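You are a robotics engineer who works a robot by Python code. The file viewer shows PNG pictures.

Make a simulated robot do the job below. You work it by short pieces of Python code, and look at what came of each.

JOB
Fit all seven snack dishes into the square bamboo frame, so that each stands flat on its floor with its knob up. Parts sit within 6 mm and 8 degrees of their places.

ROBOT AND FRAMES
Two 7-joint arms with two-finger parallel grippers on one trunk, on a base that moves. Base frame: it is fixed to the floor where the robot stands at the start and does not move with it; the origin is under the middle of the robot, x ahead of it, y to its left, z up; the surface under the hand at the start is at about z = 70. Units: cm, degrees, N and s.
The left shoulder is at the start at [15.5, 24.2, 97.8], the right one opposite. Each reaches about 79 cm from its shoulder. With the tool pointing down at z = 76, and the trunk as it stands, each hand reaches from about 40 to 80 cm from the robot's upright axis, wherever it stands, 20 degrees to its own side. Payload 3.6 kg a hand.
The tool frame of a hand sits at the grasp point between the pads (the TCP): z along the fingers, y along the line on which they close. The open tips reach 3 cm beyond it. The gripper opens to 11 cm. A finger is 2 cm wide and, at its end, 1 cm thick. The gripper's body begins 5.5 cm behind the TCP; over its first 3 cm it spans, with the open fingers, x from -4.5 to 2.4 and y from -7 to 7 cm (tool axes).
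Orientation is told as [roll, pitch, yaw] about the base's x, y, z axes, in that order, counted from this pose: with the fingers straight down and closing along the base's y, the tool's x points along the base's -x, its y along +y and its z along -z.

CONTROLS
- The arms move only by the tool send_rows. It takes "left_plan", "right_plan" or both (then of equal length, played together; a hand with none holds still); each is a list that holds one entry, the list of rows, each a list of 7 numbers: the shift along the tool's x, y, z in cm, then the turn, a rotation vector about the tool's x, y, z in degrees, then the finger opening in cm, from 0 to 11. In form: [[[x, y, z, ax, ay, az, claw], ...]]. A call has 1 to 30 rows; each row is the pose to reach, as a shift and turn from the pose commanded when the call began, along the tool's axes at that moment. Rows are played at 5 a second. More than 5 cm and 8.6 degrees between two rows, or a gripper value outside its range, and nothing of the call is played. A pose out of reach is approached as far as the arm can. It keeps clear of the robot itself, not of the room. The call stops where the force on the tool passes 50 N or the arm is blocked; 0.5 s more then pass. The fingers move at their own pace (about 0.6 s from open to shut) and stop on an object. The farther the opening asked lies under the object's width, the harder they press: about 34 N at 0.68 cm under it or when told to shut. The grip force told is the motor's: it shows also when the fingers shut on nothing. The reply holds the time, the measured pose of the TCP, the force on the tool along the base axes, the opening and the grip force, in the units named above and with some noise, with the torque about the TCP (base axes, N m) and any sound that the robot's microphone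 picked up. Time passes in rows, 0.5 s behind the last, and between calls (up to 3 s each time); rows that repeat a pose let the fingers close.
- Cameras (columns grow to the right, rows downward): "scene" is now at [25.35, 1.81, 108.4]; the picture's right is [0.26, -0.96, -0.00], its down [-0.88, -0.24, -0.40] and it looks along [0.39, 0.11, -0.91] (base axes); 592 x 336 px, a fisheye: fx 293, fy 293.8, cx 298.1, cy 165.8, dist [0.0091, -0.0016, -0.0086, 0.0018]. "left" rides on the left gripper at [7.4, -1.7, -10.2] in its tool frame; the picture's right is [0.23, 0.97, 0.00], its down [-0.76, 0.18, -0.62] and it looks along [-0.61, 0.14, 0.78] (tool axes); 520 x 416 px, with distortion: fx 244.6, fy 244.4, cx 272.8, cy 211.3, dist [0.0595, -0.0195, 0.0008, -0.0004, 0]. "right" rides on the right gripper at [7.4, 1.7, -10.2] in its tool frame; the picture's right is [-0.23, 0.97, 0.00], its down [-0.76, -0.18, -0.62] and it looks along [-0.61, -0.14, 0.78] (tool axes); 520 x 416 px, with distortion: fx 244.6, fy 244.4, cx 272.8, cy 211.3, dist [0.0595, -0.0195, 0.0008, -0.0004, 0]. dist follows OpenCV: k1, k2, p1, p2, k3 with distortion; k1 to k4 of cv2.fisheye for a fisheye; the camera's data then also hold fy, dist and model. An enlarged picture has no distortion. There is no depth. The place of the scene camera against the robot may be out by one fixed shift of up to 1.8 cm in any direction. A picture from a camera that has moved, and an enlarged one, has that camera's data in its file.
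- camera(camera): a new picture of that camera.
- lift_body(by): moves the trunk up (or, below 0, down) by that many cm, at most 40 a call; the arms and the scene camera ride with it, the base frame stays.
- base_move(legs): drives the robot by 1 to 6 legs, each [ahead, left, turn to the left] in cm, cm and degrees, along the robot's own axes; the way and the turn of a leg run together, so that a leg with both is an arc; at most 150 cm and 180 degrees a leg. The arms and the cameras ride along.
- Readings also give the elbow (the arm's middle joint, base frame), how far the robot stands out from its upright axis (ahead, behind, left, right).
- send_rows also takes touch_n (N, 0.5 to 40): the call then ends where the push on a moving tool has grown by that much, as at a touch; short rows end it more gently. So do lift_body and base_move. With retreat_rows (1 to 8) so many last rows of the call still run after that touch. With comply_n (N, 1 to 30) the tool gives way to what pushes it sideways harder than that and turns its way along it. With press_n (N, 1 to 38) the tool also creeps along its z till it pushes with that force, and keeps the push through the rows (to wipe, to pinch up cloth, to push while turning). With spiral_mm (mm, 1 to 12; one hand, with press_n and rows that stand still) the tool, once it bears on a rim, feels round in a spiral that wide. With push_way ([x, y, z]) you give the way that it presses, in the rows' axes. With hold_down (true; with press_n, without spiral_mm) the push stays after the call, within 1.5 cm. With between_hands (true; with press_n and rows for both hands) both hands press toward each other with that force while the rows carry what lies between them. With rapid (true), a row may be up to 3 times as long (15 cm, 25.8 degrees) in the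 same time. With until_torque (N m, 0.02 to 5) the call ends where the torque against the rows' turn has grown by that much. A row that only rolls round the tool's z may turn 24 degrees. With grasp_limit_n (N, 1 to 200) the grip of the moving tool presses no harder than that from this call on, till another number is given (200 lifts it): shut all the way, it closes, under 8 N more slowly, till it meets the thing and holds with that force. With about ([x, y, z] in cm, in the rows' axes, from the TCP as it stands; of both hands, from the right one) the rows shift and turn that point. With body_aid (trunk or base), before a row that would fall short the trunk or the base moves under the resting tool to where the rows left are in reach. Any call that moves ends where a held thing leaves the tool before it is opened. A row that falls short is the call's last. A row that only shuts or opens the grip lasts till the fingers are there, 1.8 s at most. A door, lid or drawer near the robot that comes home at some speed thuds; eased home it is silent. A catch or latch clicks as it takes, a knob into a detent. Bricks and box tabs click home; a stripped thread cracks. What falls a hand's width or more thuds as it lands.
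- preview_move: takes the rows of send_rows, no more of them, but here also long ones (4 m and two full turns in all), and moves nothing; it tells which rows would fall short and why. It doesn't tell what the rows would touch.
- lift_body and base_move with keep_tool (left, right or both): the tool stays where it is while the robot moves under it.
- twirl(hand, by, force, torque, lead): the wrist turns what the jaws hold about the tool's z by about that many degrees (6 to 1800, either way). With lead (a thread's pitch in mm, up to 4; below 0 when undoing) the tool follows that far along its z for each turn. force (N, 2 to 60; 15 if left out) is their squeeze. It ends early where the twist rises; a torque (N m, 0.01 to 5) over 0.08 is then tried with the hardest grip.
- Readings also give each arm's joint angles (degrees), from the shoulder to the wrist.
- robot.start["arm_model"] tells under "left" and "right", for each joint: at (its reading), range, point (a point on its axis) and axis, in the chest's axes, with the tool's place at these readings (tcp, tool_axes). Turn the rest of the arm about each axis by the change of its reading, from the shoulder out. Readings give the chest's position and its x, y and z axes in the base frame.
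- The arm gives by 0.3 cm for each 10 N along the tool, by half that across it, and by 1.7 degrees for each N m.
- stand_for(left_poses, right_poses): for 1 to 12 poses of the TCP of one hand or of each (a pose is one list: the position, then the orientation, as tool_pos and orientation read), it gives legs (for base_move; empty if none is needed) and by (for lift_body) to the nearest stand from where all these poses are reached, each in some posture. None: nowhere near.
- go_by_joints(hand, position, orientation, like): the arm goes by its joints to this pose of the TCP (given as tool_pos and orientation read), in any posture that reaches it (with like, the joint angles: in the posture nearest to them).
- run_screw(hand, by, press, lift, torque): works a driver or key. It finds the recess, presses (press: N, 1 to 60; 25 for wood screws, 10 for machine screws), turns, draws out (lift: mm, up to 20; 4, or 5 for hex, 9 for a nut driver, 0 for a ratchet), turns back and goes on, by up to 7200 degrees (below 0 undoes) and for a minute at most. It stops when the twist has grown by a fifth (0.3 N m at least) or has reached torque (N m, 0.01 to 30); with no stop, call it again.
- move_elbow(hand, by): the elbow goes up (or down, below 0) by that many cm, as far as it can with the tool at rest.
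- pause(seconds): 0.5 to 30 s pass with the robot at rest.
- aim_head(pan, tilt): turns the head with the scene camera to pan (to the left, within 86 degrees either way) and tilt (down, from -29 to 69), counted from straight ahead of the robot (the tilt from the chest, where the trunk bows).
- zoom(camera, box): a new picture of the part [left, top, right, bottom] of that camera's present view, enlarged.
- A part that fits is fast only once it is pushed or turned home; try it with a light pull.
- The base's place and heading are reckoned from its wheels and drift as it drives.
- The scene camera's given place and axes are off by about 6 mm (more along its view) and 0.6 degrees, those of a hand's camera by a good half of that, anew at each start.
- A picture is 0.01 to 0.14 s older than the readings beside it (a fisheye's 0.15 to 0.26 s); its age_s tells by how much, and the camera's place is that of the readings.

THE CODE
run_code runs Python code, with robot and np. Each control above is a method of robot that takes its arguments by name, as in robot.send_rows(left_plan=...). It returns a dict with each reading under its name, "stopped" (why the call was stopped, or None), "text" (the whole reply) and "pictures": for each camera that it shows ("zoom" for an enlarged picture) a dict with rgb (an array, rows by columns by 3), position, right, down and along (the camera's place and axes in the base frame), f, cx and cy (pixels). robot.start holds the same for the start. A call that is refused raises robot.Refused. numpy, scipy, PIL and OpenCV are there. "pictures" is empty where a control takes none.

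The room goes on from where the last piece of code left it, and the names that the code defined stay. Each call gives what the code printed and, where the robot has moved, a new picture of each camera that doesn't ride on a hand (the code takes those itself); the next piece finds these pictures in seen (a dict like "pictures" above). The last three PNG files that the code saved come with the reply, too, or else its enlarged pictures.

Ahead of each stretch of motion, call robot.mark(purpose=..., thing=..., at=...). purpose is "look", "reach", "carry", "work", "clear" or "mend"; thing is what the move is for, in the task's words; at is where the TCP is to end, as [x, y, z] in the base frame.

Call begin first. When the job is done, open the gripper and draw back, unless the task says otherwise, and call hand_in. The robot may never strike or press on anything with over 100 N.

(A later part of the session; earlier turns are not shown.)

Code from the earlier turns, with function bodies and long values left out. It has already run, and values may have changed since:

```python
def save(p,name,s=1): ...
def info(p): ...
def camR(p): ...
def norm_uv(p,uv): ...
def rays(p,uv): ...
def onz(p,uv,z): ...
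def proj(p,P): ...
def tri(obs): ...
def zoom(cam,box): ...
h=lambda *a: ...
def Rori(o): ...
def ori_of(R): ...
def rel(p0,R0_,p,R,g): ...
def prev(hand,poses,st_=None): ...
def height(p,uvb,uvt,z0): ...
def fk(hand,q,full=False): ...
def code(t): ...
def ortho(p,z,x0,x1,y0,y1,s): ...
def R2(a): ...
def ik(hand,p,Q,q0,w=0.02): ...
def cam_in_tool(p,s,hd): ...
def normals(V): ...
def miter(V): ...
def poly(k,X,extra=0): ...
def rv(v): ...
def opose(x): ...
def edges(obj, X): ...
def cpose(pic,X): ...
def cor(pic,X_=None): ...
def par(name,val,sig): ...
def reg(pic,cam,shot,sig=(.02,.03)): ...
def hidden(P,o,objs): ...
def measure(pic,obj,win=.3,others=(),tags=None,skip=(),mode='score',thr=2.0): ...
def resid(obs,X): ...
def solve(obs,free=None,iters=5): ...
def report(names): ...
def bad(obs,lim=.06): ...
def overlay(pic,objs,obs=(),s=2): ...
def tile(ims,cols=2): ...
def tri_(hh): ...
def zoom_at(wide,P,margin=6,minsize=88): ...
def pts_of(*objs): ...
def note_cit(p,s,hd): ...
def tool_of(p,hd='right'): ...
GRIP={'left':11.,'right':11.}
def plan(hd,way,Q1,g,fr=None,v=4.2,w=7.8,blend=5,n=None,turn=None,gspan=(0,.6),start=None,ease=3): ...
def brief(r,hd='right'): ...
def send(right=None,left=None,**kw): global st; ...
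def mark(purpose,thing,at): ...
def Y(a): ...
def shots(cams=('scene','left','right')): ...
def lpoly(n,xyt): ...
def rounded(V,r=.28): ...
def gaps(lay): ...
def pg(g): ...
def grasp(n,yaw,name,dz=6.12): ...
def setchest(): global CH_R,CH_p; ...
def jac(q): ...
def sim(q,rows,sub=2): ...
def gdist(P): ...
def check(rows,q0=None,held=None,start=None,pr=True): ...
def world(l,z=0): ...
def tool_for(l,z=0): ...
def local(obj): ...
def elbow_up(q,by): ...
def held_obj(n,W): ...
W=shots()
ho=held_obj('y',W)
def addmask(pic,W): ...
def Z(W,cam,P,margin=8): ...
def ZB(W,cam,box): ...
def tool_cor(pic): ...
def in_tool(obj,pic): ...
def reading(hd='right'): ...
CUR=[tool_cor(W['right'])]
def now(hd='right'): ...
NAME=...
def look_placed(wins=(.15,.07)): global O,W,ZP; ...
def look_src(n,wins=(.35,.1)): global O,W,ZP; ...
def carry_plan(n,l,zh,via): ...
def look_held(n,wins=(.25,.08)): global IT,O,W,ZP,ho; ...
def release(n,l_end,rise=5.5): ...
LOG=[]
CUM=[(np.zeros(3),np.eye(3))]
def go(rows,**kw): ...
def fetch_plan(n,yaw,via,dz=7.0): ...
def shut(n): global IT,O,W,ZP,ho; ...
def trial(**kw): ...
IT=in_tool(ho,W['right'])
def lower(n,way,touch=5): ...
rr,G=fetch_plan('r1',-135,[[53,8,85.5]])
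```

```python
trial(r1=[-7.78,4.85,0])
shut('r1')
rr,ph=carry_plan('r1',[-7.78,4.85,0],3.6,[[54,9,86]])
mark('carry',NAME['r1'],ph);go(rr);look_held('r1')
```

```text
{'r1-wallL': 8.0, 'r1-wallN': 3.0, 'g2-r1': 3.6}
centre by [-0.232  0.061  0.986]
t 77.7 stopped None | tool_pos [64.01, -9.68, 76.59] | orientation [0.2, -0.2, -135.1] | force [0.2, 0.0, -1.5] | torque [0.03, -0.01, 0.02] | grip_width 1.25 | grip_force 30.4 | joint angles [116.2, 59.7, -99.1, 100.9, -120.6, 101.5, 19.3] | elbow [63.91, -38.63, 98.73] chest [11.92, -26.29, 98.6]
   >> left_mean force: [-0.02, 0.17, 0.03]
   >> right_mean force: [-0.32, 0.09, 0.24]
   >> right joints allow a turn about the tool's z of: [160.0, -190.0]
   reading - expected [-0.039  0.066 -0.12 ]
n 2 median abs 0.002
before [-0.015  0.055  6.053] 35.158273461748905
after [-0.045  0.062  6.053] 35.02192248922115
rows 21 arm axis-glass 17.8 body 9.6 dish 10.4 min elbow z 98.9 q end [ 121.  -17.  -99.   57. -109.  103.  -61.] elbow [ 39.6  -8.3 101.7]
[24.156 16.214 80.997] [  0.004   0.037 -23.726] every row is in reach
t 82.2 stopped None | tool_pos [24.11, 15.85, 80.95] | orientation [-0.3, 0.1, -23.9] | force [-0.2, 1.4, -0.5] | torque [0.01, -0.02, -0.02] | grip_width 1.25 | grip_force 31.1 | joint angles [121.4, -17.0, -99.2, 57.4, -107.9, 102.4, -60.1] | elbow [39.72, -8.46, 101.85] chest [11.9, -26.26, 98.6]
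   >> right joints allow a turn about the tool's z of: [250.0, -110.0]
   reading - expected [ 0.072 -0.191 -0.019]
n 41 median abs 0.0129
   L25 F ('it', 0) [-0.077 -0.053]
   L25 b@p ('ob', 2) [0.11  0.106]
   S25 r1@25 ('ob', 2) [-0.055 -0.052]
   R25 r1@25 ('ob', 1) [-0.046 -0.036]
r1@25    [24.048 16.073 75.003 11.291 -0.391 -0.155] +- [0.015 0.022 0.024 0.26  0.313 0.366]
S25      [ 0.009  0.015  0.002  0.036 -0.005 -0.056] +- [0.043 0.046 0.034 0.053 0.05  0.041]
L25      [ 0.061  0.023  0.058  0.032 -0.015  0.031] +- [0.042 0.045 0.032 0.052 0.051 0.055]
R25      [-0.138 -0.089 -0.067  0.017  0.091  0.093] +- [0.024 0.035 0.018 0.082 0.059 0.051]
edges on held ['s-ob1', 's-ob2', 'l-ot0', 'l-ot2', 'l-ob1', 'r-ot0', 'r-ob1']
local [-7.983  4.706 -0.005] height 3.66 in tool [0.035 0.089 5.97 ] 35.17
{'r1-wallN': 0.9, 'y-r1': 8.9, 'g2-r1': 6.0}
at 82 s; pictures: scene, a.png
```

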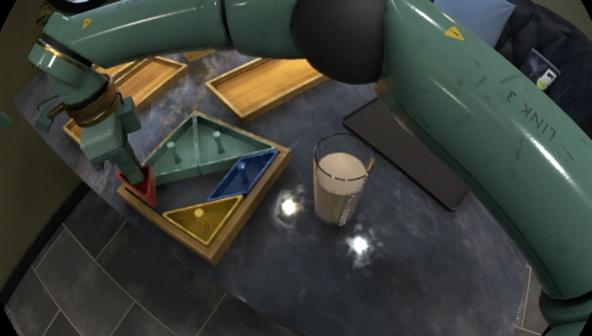

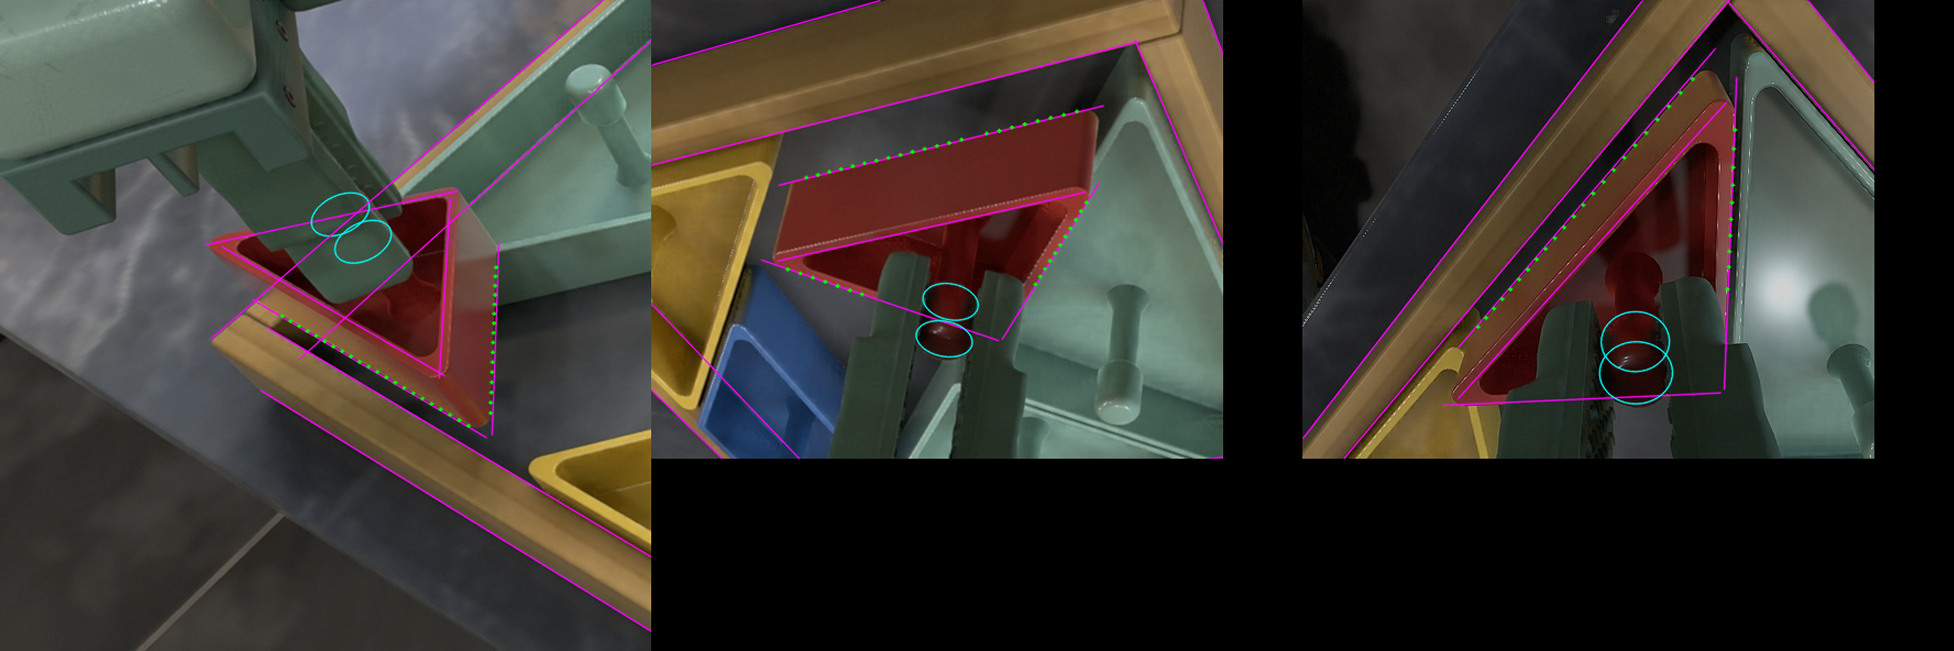

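```python
lower('r1',[([-7.82,4.85,0],2.9),([-7.83,4.97,0],1.5),([-7.92,5.22,0],.3)])
look_held('r1')
```

```text
t 84.7 stopped None | tool_pos [24.1, 16.47, 77.51] | orientation [0.3, 0.3, -23.4] | force [-0.6, -0.5, -1.2] | torque [0.04, 0.0, 0.02] | grip_width 1.25 | grip_force 30.5 | joint angles [117.4, -17.7, -100.9, 56.4, -109.3, 98.5, -58.9] | elbow [39.34, -7.93, 100.05] chest [11.9, -26.27, 98.6]
   >> right joints allow a turn about the tool's z of: [250.0, -110.0]
   reading - expected [-0.028  0.039 -0.213]
n 36 median abs 0.0094
   L26 F ('it', 0) [-0.069 -0.043]
   R26 F ('it', 0) [0.04 0.07]
   L26 y@p ('ot', 0) [-0.009  0.217]
   L26 b@p ('ob', 2) [0.108 0.105]
r1@26    [24.075 16.538 71.477 11.53   0.129 -0.105] +- [0.019 0.025 0.028 0.38  0.374 0.394]
S26      [ 0.002  0.01   0.032  0.022 -0.002 -0.017] +- [0.043 0.046 0.034 0.054 0.05  0.043]
L26      [ 0.002 -0.02   0.077  0.008  0.044  0.062] +- [0.045 0.048 0.037 0.06  0.056 0.059]
R26      [-0.015  0.028  0.038 -0.012 -0.018 -0.069] +- [0.028 0.039 0.054 0.091 0.079 0.071]
edges on held ['s-ob2', 'l-ot0', 'l-ot2', 'r-ot0']
local [-7.865  5.157  0.234] height 0.134 in tool [-0.041  0.053  5.912] 34.92
{'r1-wallL': 5.0, 'r1-wallN': 2.0, 'g2-r1': 2.1}
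at 85 s; pictures: scene, a.png
```

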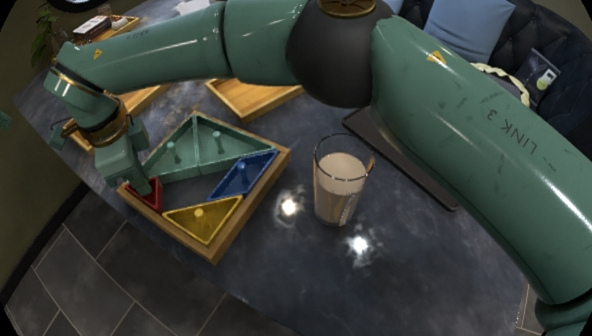

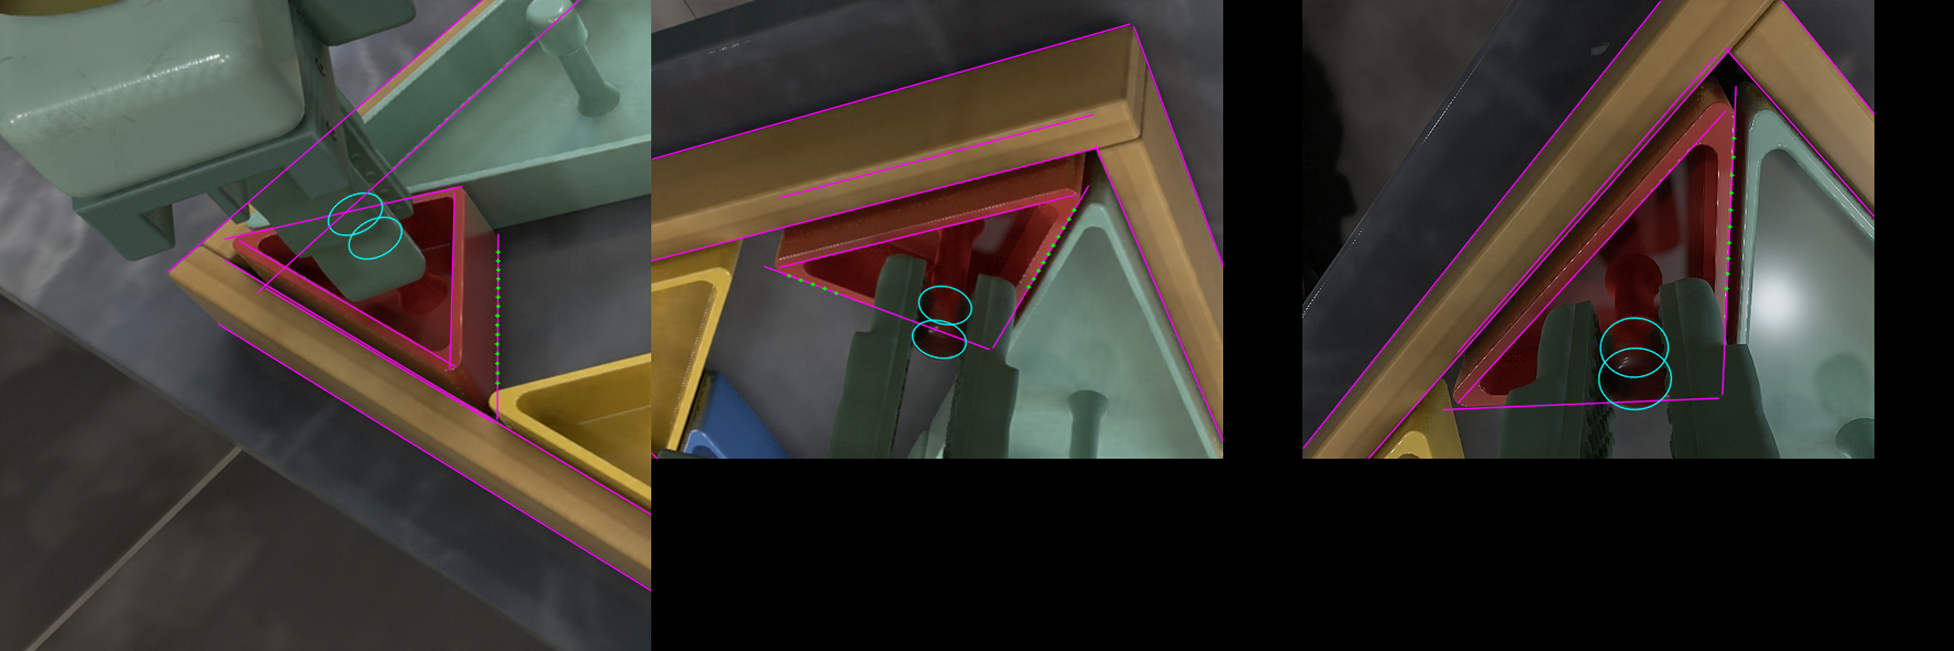

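```python
release('r1',[-7.94,5.26,0.1]); look_placed()
rr,G=fetch_plan('w',-95,[[54,10,85.5]])
mark('reach',NAME['w'],G);go(rr)
k=look_src('w',wins=(.45,.1))
```

```text
last step [0.12 0.06 0.08 0.16 0.05 0.14 0.5 ]
t 85.4 stopped None | tool_pos [23.98, 16.57, 77.41] | orientation [0.1, 0.4, -23.8] | force [0.9, -1.4, -1.1] | torque [0.04, -0.01, -0.04] | grip_width 1.25 | grip_force 30.9 | joint angles [117.3, -18.1, -101.0, 55.6, -109.2, 98.6, -59.1] | elbow [39.27, -8.09, 99.9] chest [11.9, -26.27, 98.6]
   >> right joints allow a turn about the tool's z of: [250.0, -110.0]
   reading - expected [ 0.102 -0.002  0.234]
t 88.0 stopped None | tool_pos [24.17, 16.66, 83.12] | orientation [0.0, 0.4, -23.5] | force [0.1, -0.9, 0.2] | torque [-0.02, 0.02, 0.02] | grip_width 2.97 | grip_force 0.1 | joint angles [123.8, -18.1, -99.0, 54.6, -106.3, 103.9, -62.9] | elbow [38.81, -8.9, 103.17] chest [11.89, -26.27, 98.61]
   >> right joints allow a turn about the tool's z of: [250.0, -110.0]
   reading - expected [0.23  0.063 0.223]
n 48 median abs 0.0091
   L27 F ('it', 0) [-0.083 -0.054]
   R27 F ('it', 0) [0.055 0.105]
   L27 b@p ('ob', 2) [0.081 0.088]
   R27 g1@p ('ob', 0) [-0.002 -0.251]
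   R27 g1@p ('ob', 0) [ 0.012 -0.232]
y@p      [  27.199    4.723   71.424 -123.495    0.      -0.   ] +- [0.023 0.015 0.014 0.123 0.001 0.001]
g1@p     [ 38.663  14.251  71.429 191.308   0.     -0.   ] +- [0.015 0.017 0.016 0.115 0.001 0.001]
g2@p     [ 31.854  18.875  71.424 -78.35   -0.      0.   ] +- [0.02  0.014 0.014 0.114 0.001 0.001]
b@p      [36.879  6.058 71.402 11.547 -0.    -0.   ] +- [0.023 0.012 0.013 0.144 0.001 0.001]
r1@p     [24.011 16.631 71.407 11.114 -0.     0.   ] +- [0.012 0.013 0.014 0.192 0.001 0.001]
S27      [ 0.018 -0.001  0.027  0.018 -0.002  0.004] +- [0.044 0.048 0.035 0.054 0.052 0.043]
L27      [ 0.039 -0.007  0.05  -0.008  0.019  0.034] +- [0.043 0.044 0.036 0.054 0.052 0.059]
R27      [-0.068 -0.075 -0.019  0.125 -0.033  0.028] +- [0.025 0.035 0.016 0.076 0.056 0.044]
y@p [  -7.116   -7.041 -134.791]
g1@p [   5.992    0.056 -179.988]
g2@p [  0.221   5.925 -89.646]
b@p [ 2.638 -7.628  0.251]
r1@p [-7.909  5.261 -0.182]
{'y-wallN': 0.9, 'y-wallR': 1.8, 'g1-wallL': 6.6, 'g1-wallR': 7.8, 'g1-wallF': 0.4, 'g2-wallL': 0.5, 'g2-wallF': 5.2, 'b-wallR': 0.2, 'b-wallF': 5.4, 'r1-wallL': 3.9, 'r1-wallN': 1.6, 'y-b': 1.7, 'g1-g2': 1.3, 'g1-b': 3.0, 'g2-r1': 1.2}
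rows 19 arm axis-glass 19.0 body 10.3 dish 99.0 min elbow z 99.7 q end [ 119.   43. -107.   52. -109.   99.  -53.] elbow [ 62.7 -29.6  99.7]
t 92.2 stopped None | tool_pos [78.55, -6.18, 77.53] | orientation [-0.1, 0.0, -94.8] | force [0.3, -0.4, -0.1] | torque [-0.01, -0.03, 0.02] | grip_width 3.58 | grip_force 0.1 | joint angles [118.7, 44.7, -106.5, 54.1, -109.9, 99.8, -52.9] | elbow [63.0, -30.32, 99.48] chest [11.92, -26.18, 98.45]
   >> right joints allow a turn about the tool's z of: [230.0, -120.0]
   reading - expected [ 0.033 -0.427 -0.04 ]
n 5 median abs 0.0042
R28      [-0.163  0.011 -0.05   0.006 -0.06  -0.074] +- [0.027 0.029 0.028 0.09  0.086 0.08 ]
knob in tool [0.347 0.183 7.004] cur [78.577 -5.642 77.559] [78.45  -5.992 77.564]
at 92 s; pictures: scene, b.png, c.png
```

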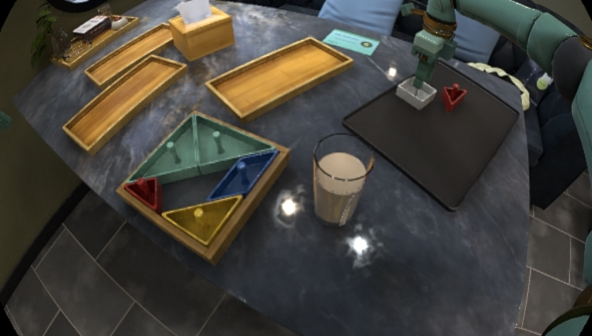

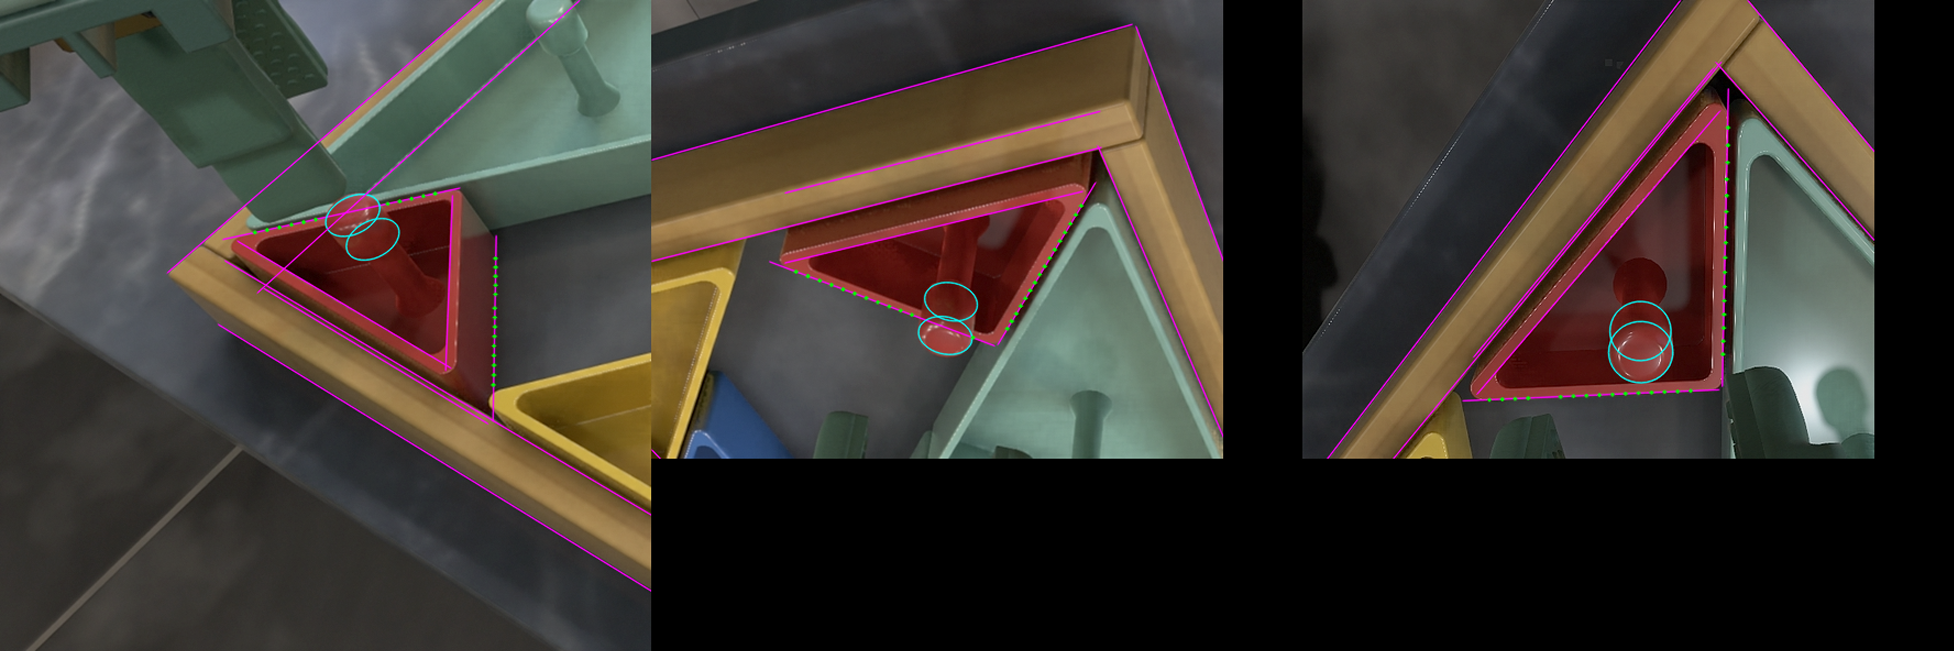

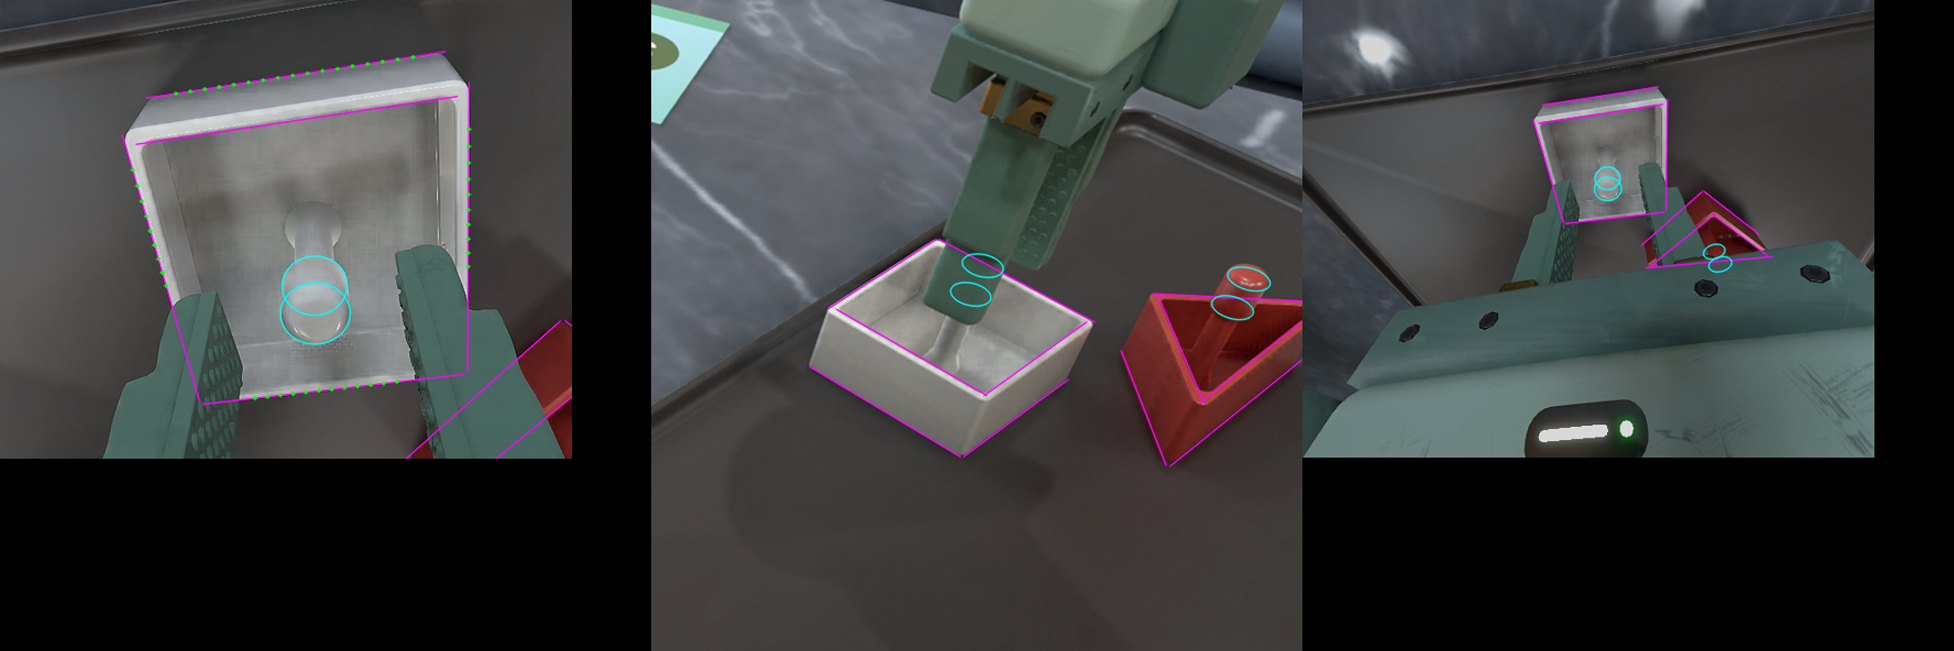

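```python
trial(w=[-5.06,.28,45],r2=[0,-2.86,90]);trial(w=[-4.9,.14,45])
shut('w')
rr,ph=carry_plan('w',[-4.9,.14,45],3.6,[[54,10,86]])
mark('carry',NAME['w'],ph);go(rr);look_held('w')
```

```text
{'w-wallN': 2.6, 'y-w': 3.5, 'y-r2': 7.3, 'g1-w': 7.3, 'g1-r2': 2.7, 'g2-w': 2.3, 'g2-r2': 5.2, 'b-r2': 3.5, 'r1-w': 1.0, 'w-r2': 3.7}
{'w-wallN': 4.2, 'y-w': 3.7, 'g1-w': 5.5, 'g2-w': 2.2, 'r1-w': 3.1}
centre by [0.367 0.123 0.954]
t 94.3 stopped None | tool_pos [78.53, -5.5, 76.8] | orientation [-0.3, -0.1, -95.4] | force [0.1, -0.1, 1.1] | torque [0.02, -0.02, 0.04] | grip_width 1.28 | grip_force 33.2 | joint angles [117.3, 43.1, -106.2, 51.9, -109.4, 99.0, -52.6] | elbow [62.49, -29.42, 99.16] chest [11.91, -26.19, 98.46]
   >> left_mean force: [0.06, -0.23, 0.22]
   >> right_mean force: [0.58, -0.11, 1.29]
   >> right joints allow a turn about the tool's z of: [230.0, -120.0]
   reading - expected [-0.102  0.114  0.071]
n 3 median abs 0.0044
before [-0.021  0.06   6.054] 85.11355622420173
after [-0.253  0.099  6.106] 85.49782989824655
rows 22 arm axis-glass 18.3 body 10.4 dish 9.9 min elbow z 99.5 q end [ 122.   -6.  -98.   73. -110.  102.  -49.] elbow [ 45.1 -10.2 102.6]
[27.698 12.253 81.05 ] [ -0.14   -0.055 -29.202] every row is in reach
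t 99.2 stopped None | tool_pos [27.78, 12.52, 80.91] | orientation [0.1, -0.1, -29.7] | force [-0.3, 0.0, -0.8] | torque [0.0, 0.0, 0.01] | grip_width 1.28 | grip_force 33.5 | joint angles [121.1, -5.9, -97.4, 73.7, -111.0, 102.0, -48.8] | elbow [45.16, -10.38, 102.23] chest [11.9, -26.15, 98.5]
   >> right joints allow a turn about the tool's z of: [240.0, -120.0]
   reading - expected [ 0.093  0.427 -0.188]
n 50 median abs 0.0091
   L30 F ('it', 0) [-0.084 -0.057]
   R30 F ('ib', 1) [-0.095 -0.096]
   L30 b@p ('ob', 2) [0.082 0.075]
w@30     [27.985 12.547 74.787 56.042 -0.019 -0.089] +- [0.012 0.013 0.017 0.202 0.319 0.339]
S30      [ 0.013 -0.005  0.064  0.01  -0.04   0.004] +- [0.042 0.044 0.033 0.049 0.049 0.041]
L30      [ 0.059 -0.007  0.057 -0.015  0.005  0.023] +- [0.038 0.041 0.031 0.049 0.046 0.052]
R30      [-0.116  0.067 -0.022 -0.036 -0.009  0.022] +- [0.017 0.026 0.01  0.07  0.043 0.033]
edges on held ['s-ot0', 's-ob1', 's-ob2', 'l-ot3', 'l-ob0', 'l-ob1', 'r-ot1', 'r-ot3', 'r-ob0']
local [-4.812  0.477 44.746] height 3.444 in tool [-0.217  0.095  6.138] 85.6
{'w-wallN': 5.1, 'y-w': 6.5, 'g1-w': 5.4, 'g2-w': -1.0, 'r1-w': 1.4}
at 99 s; pictures: scene, a.png
```

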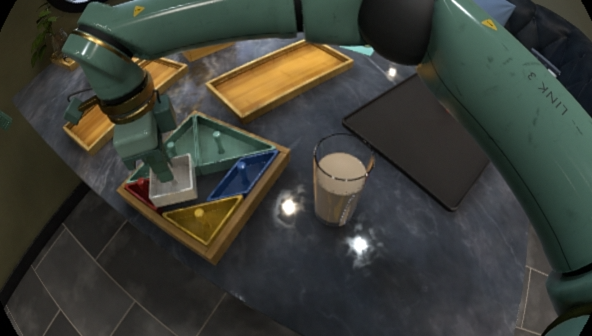

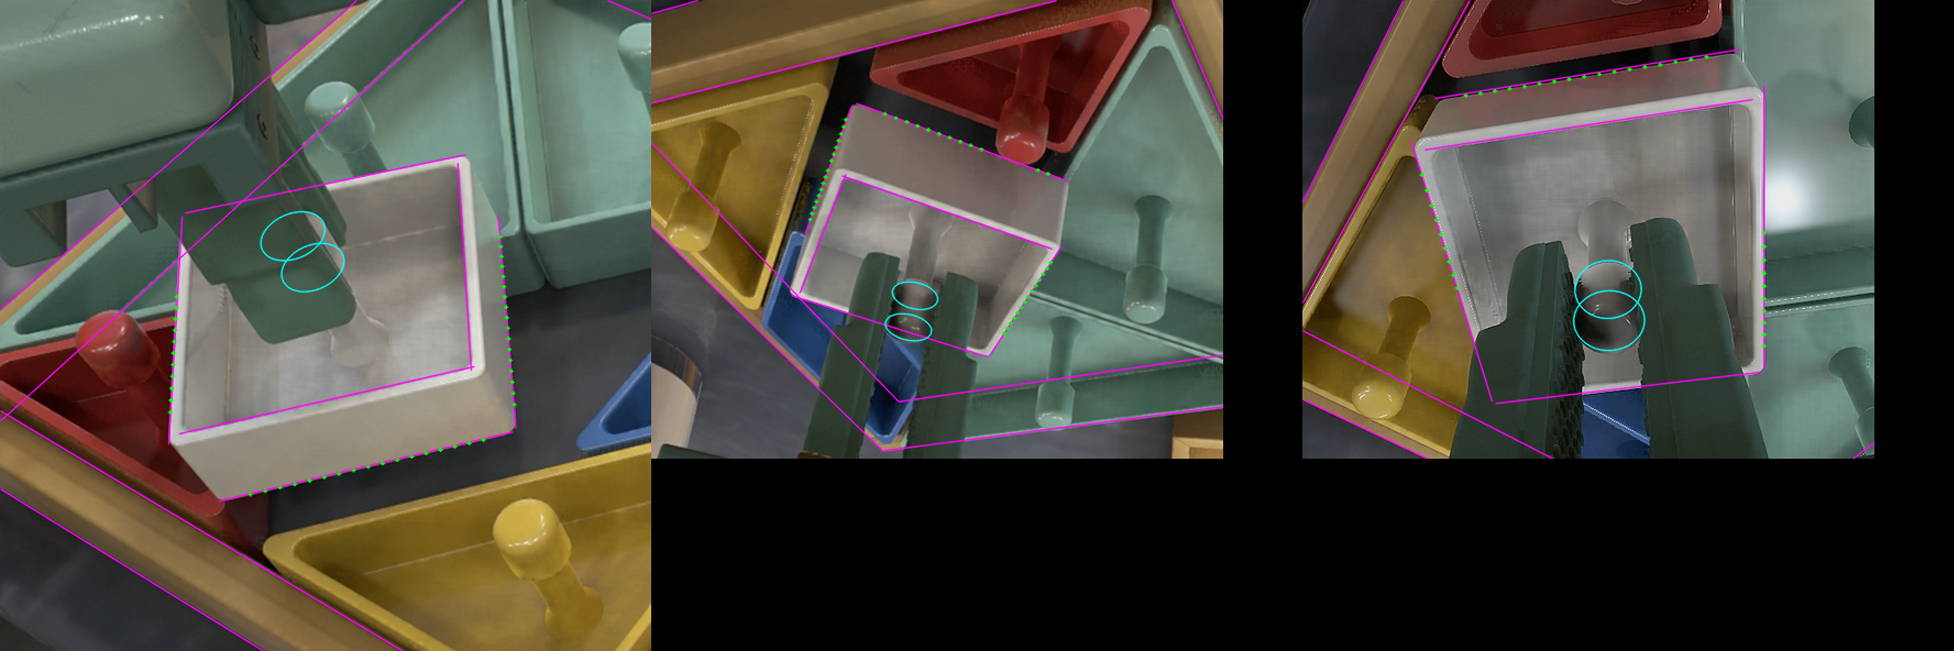

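```python
trial(w=[-4.91,.10,45])
lower('w',[([-4.91,.10,45.1],3.15),([-4.92,.12,45.1],2.0),([-4.99,.19,45.1],.3)])
look_held('w')
```

```text
{'w-wallN': 4.1, 'y-w': 3.3, 'g1-w': 5.6, 'g2-w': 2.5, 'r1-w': 3.3}
t 101.3 stopped None | tool_pos [27.75, 12.25, 77.73] | orientation [-0.1, -0.1, -29.1] | force [-0.2, -0.9, -0.9] | torque [0.0, 0.01, -0.01] | grip_width 1.28 | grip_force 32.6 | joint angles [117.8, -5.6, -99.0, 74.9, -112.5, 98.9, -46.9] | elbow [45.66, -10.11, 100.15] chest [11.89, -26.15, 98.5]
   >> right joints allow a turn about the tool's z of: [240.0, -120.0]
   reading - expected [ 0.134  0.07  -0.051]
n 47 median abs 0.009
   L31 F ('it', 0) [-0.08  -0.051]
   L31 b@p ('ob', 2) [0.081 0.096]
   L31 w@31 ('ob', 1) [-0.093 -0.096]
w@31     [28.038 12.151 71.654 56.541  0.048 -0.184] +- [0.016 0.016 0.027 0.221 0.368 0.382]
S31      [ 0.013  0.     0.043  0.011 -0.002  0.014] +- [0.043 0.045 0.033 0.05  0.051 0.04 ]
L31      [0.034 0.012 0.043 0.024 0.017 0.041] +- [0.04  0.043 0.032 0.051 0.05  0.053]
R31      [-0.095  0.054 -0.044  0.08  -0.076 -0.004] +- [0.016 0.023 0.009 0.073 0.047 0.036]
edges on held ['s-ot0', 's-ob2', 'l-ot3', 'l-ob1', 'r-ot1', 'r-ot3']
local [-4.838  0.078 45.245] height 0.311 in tool [-0.346  0.099  6.133] 85.62
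{'w-wallN': 4.9, 'y-w': 3.8, 'g1-w': 4.9, 'g2-w': 2.3, 'b-w': 8.5, 'r1-w': 3.8}
at 101 s; pictures: scene, a.png
```

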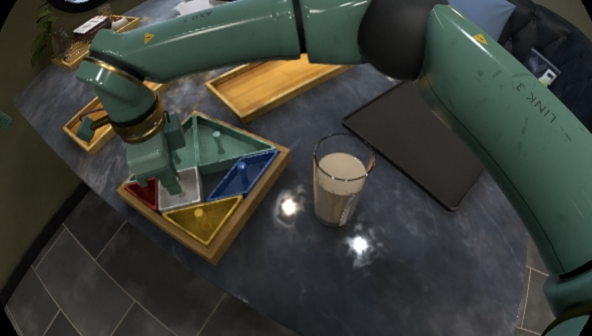

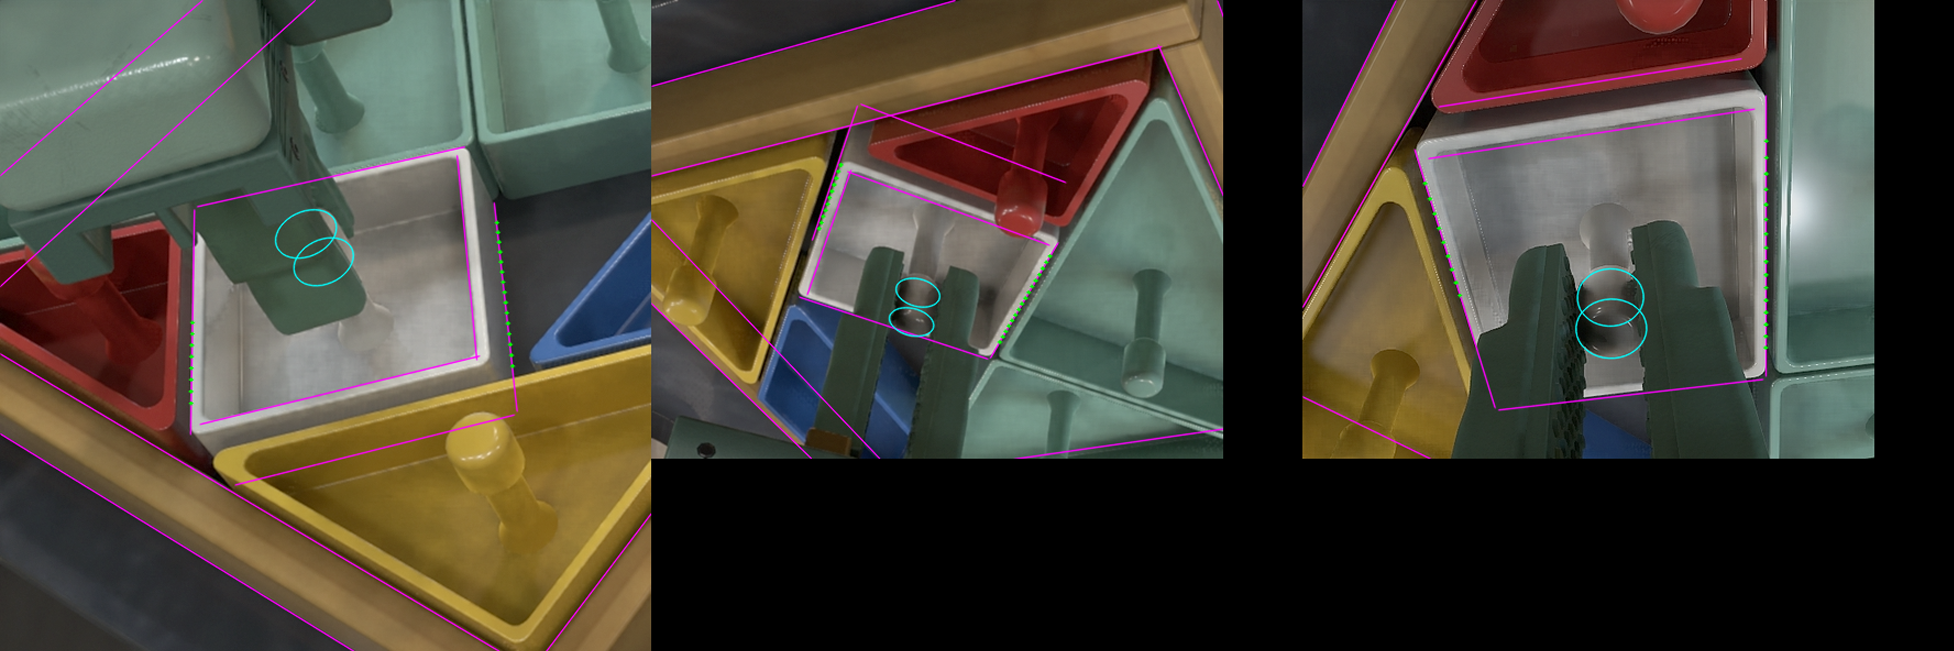

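```python
IT=(np.array([-.23,.095,6.135]),IT[1])
release('w',[-5.04,.24,45.1]); look_placed()
rr,G=fetch_plan('r2',-100,[[56,9,85.5]])
mark('reach',NAME['r2'],G);go(rr)
k=look_src('r2',wins=(.45,.1))
```

```text
last step [0.13 0.01 0.26 0.13 0.14 0.15 0.5 ]
t 101.9 stopped None | tool_pos [27.52, 12.23, 77.51] | orientation [-0.1, -0.1, -29.1] | force [0.9, -0.9, -0.8] | torque [-0.06, 0.01, 0.05] | grip_width 1.28 | grip_force 33.3 | joint angles [117.5, -6.0, -99.1, 74.5, -112.6, 98.8, -46.9] | elbow [45.47, -10.12, 100.16] chest [11.89, -26.16, 98.51]
   >> right joints allow a turn about the tool's z of: [240.0, -120.0]
   reading - expected [ 0.146  0.026 -0.062]
t 104.5 stopped None | tool_pos [27.63, 12.44, 83.25] | orientation [-0.2, -0.1, -29.0] | force [0.4, 0.2, -0.2] | torque [0.01, -0.03, 0.01] | grip_width 3.03 | grip_force 0.0 | joint angles [123.9, -5.8, -96.8, 73.7, -109.0, 103.8, -50.4] | elbow [45.25, -10.36, 103.76] chest [11.89, -26.16, 98.51]
   >> right joints allow a turn about the tool's z of: [240.0, -120.0]
   reading - expected [0.078 0.028 0.11 ]
n 54 median abs 0.0057
   L32 F ('it', 0) [-0.062 -0.036]
   L32 w@p ('ob', 1) [-0.091 -0.094]
   L32 y@p ('ot', 0) [0.259 0.024]
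   L32 b@p ('ob', 2) [0.074 0.099]
y@p      [  27.196    4.717   71.437 -123.535    0.      -0.   ] +- [0.014 0.014 0.015 0.117 0.001 0.001]
g1@p     [ 38.649  14.236  71.429 191.328   0.     -0.   ] +- [0.014 0.019 0.015 0.112 0.001 0.001]
g2@p     [ 31.863  18.905  71.424 -78.452  -0.      0.   ] +- [0.021 0.014 0.015 0.087 0.001 0.001]
b@p      [36.866  6.057 71.405 11.606 -0.     0.   ] +- [0.021 0.011 0.013 0.123 0.001 0.001]
r1@p     [23.983 16.621 71.403 11.121 -0.    -0.   ] +- [0.01  0.012 0.018 0.134 0.001 0.001]
w@p      [27.819 12.252 71.409 56.642  0.     0.   ] +- [0.01  0.009 0.011 0.183 0.001 0.001]
S32      [ 0.012 -0.002  0.038  0.007 -0.025  0.022] +- [0.043 0.047 0.034 0.052 0.051 0.044]
L32      [ 0.01  -0.002  0.061  0.01   0.028  0.051] +- [0.043 0.045 0.034 0.052 0.05  0.059]
R32      [-0.075 -0.031 -0.105 -0.007  0.028  0.059] +- [0.025 0.031 0.013 0.071 0.053 0.045]
y@p [  -7.12    -7.046 -134.831]
g1@p [   5.976    0.044 -179.968]
g2@p [  0.236   5.952 -89.748]
b@p [ 2.626 -7.627  0.31 ]
r1@p [-7.939  5.256 -0.175]
w@p [-5.032  0.22  45.346]
{'y-wallN': 0.9, 'y-wallR': 1.8, 'g1-wallL': 6.7, 'g1-wallR': 7.7, 'g1-wallF': 0.5, 'g2-wallL': 0.4, 'g2-wallF': 5.0, 'b-wallR': 0.2, 'b-wallF': 5.5, 'r1-wallL': 3.9, 'r1-wallN': 1.3, 'w-wallN': 2.9, 'y-b': 1.7, 'y-w': 3.4, 'g1-g2': 1.5, 'g1-b': 2.9, 'g1-w': 6.8, 'g2-r1': 1.9, 'g2-w': 3.0, 'r1-w': 1.6}
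rows 20 arm axis-glass 19.5 body 9.0 dish 99.0 min elbow z 99.4 q end [ 119.   51. -108.   48. -109.  100.  -60.] elbow [ 63.7 -33.6  99.4]
t 108.9 stopped None | tool_pos [83.72, -13.34, 77.29] | orientation [-0.4, -0.2, -100.4] | force [0.6, -0.3, -0.6] | torque [0.0, -0.02, 0.0] | grip_width 3.61 | grip_force 0.1 | joint angles [118.6, 51.0, -108.3, 48.6, -108.6, 99.9, -59.3] | elbow [63.71, -33.87, 99.31] chest [11.91, -26.16, 98.5]
   >> right joints allow a turn about the tool's z of: [240.0, -110.0]
   reading - expected [-0.17  -0.269 -0.358]
n 3 median abs 0.016
R33      [-0.074 -0.136 -0.155  0.118 -0.041 -0.03 ] +- [0.032 0.03  0.048 0.092 0.091 0.097]
knob in tool [0.045 0.281 6.661] cur [ 83.865 -13.174  77.563] [ 83.708 -13.205  77.225]
at 109 s; pictures: scene, b.png, c.png
```

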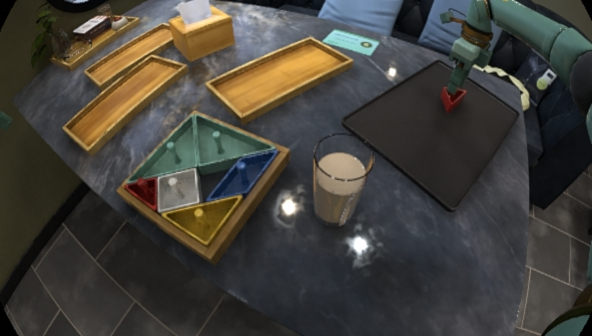

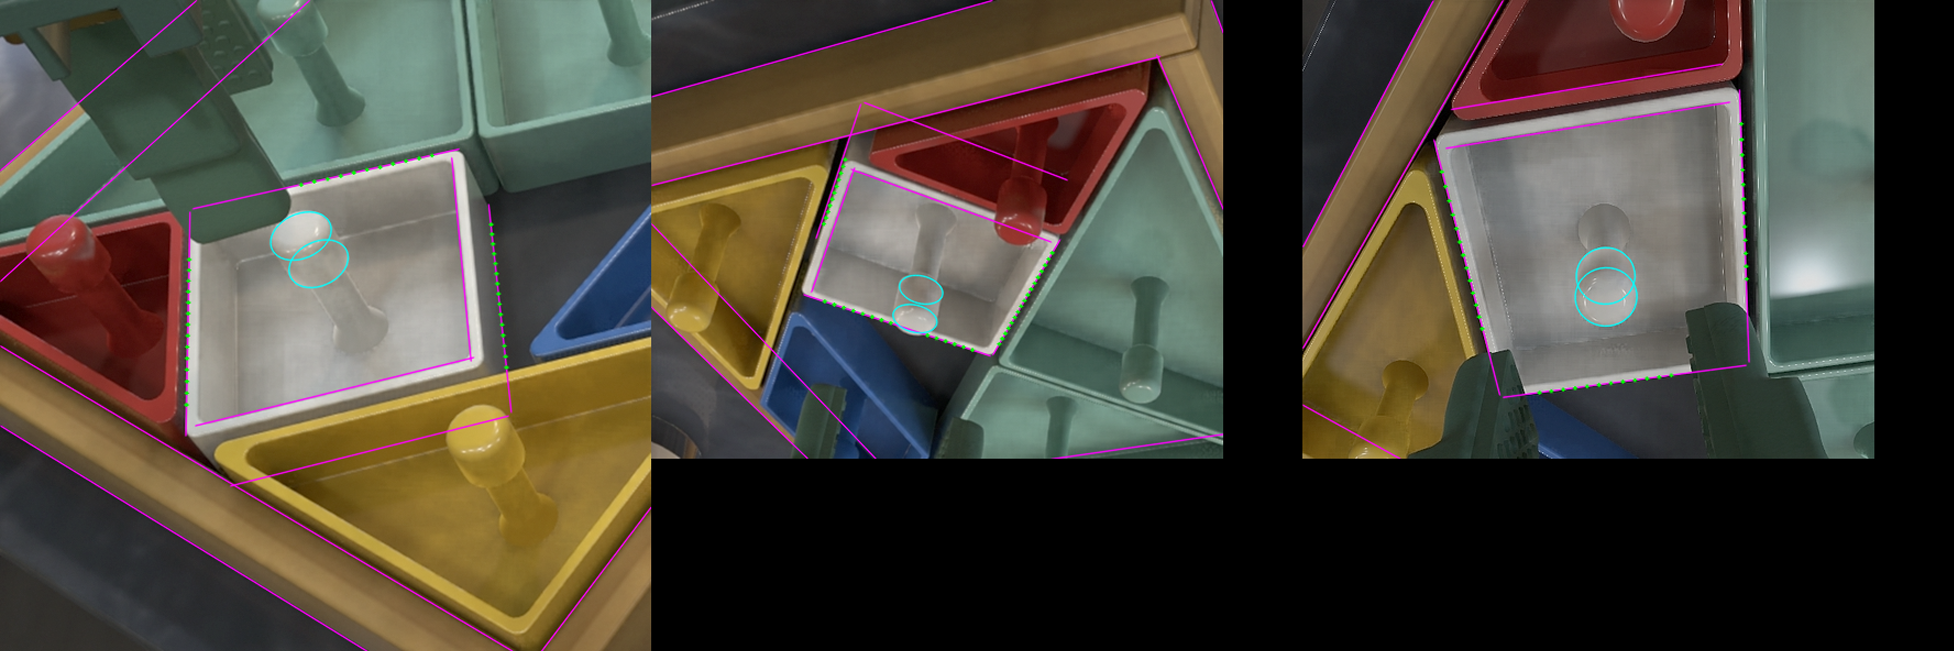

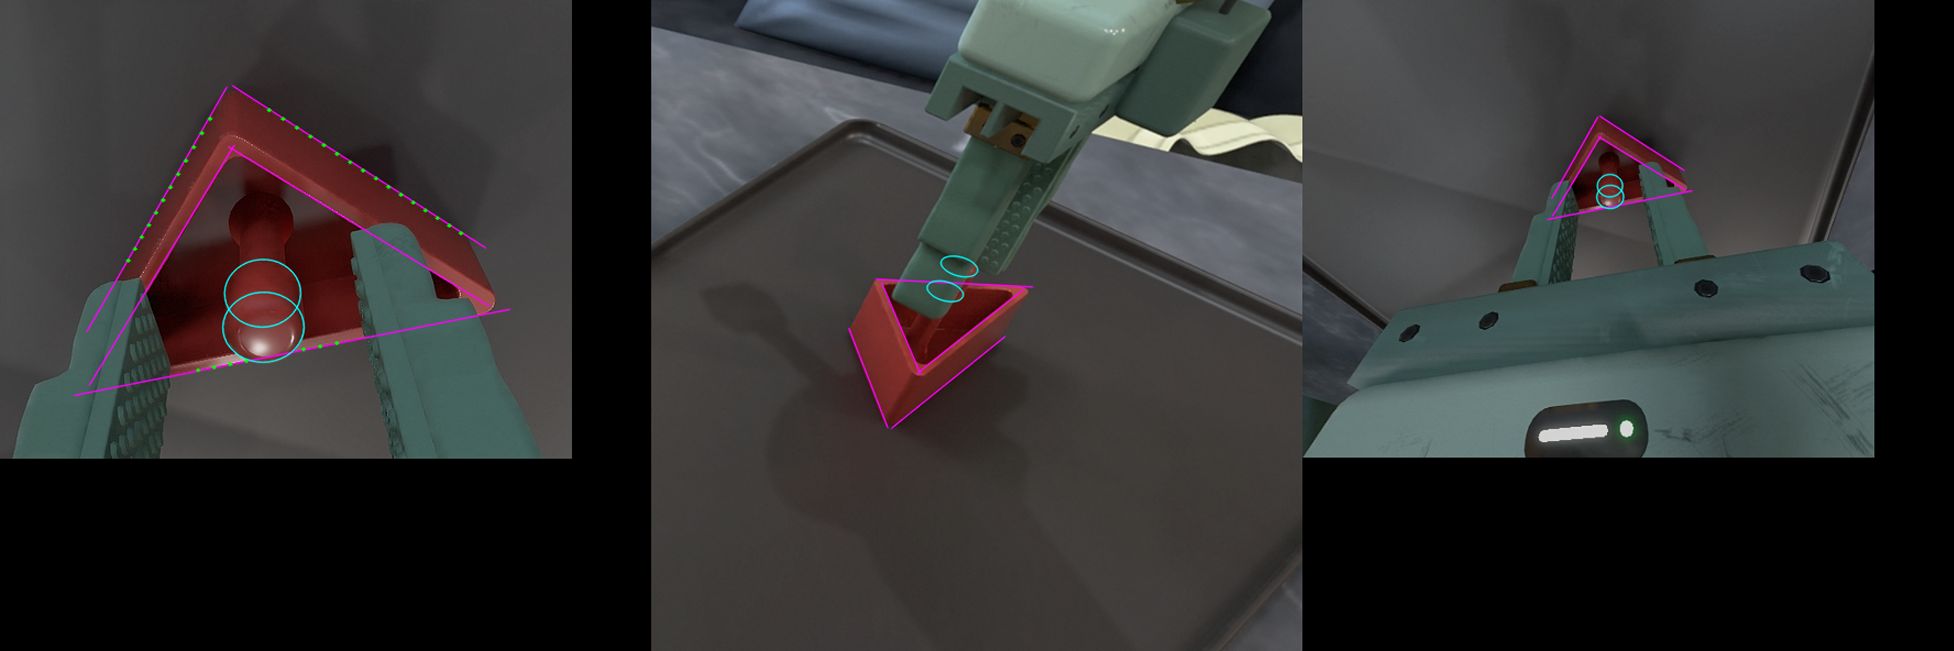

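```python
trial(r2=[-.02,-2.89,90])
shut('r2')
rr,ph=carry_plan('r2',[-.02,-2.89,90],3.6,[[55,9,86]])
mark('carry',NAME['r2'],ph);go(rr);look_held('r2')
```

```text
{'y-r2': 7.0, 'g1-r2': 2.8, 'g2-r2': 5.8, 'b-r2': 3.2, 'w-r2': 2.9}
centre by [0.065 0.221 0.611]
t 110.7 stopped None | tool_pos [84.05, -13.4, 76.6] | orientation [-0.3, -0.2, -100.4] | force [-0.5, 0.5, 0.3] | torque [0.0, -0.01, -0.03] | grip_width 1.23 | grip_force 31.2 | joint angles [117.6, 50.5, -108.0, 47.3, -108.2, 99.1, -59.7] | elbow [63.9, -33.66, 99.0] chest [11.92, -26.16, 98.5]
   >> left_mean force: [0.25, 0.1, 0.17]
   >> right_mean force: [0.09, 0.09, 0.26]
   >> right joints allow a turn about the tool's z of: [240.0, -110.0]
   reading - expected [ 0.073 -0.099 -0.03 ]
n 2 median abs 0.001
before [-0.017  0.058  6.05 ] -179.36234474805698
after [-0.081  0.122  6.05 ] -179.61304922517482
rows 22 arm axis-glass 17.2 body 11.3 dish 10.8 min elbow z 99.3 q end [ 120.    5.  -96.   83. -114.  104.   -1.] elbow [ 50.6 -13.1 101.5]
[33.262 10.256 80.994] [ -0.53   -0.054 -79.091] every row is in reach
t 115.4 stopped None | tool_pos [33.05, 10.17, 80.65] | orientation [0.0, -0.5, -79.1] | force [0.2, 0.4, -1.2] | torque [0.01, 0.01, 0.0] | grip_width 1.23 | grip_force 30.4 | joint angles [119.0, 4.6, -95.3, 82.9, -115.5, 104.6, -1.2] | elbow [50.23, -12.87, 101.44] chest [11.89, -26.16, 98.52]
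   >> right joints allow a turn about the tool's z of: [190.0, -170.0]
   reading - expected [-0.119 -0.27  -0.452]
n 51 median abs 0.0121
   L35 F ('it', 0) [-0.057 -0.037]
   L35 y@p ('ot', 0) [0.275 0.041]
   L35 b@p ('ob', 2) [0.075 0.089]
   L35 w@p ('ob', 1) [-0.072 -0.072]
   S35 r2@35 ('ob', 1) [-0.083 -0.058]
   L35 r2@35 ('ob', 0) [0.039 0.047]
r2@35    [ 33.153   9.998  74.609 102.023  -0.113  -1.064] +- [0.016 0.013 0.019 0.272 0.351 0.314]
S35      [ 0.01  -0.006  0.054  0.001 -0.001  0.024] +- [0.042 0.049 0.032 0.057 0.052 0.038]
L35      [-0.076 -0.028  0.084  0.058 -0.059 -0.001] +- [0.041 0.044 0.032 0.052 0.051 0.057]
R35      [-0.128 -0.005 -0.182 -0.047  0.034 -0.031] +- [0.019 0.022 0.01  0.064 0.048 0.039]
edges on held ['s-ot0', 's-ob1', 'l-ot1', 'l-ot2', 'l-ob0', 'r-ob0', 'r-ob2']
local [-0.244 -3.035 90.727] height 3.265 in tool [-0.082  0.096  6.079] -178.89
{'y-r2': 4.2, 'g1-r2': 4.9, 'g2-r2': 8.0, 'b-r2': 1.7, 'w-r2': 2.5}
at 115 s; pictures: scene, a.png
```

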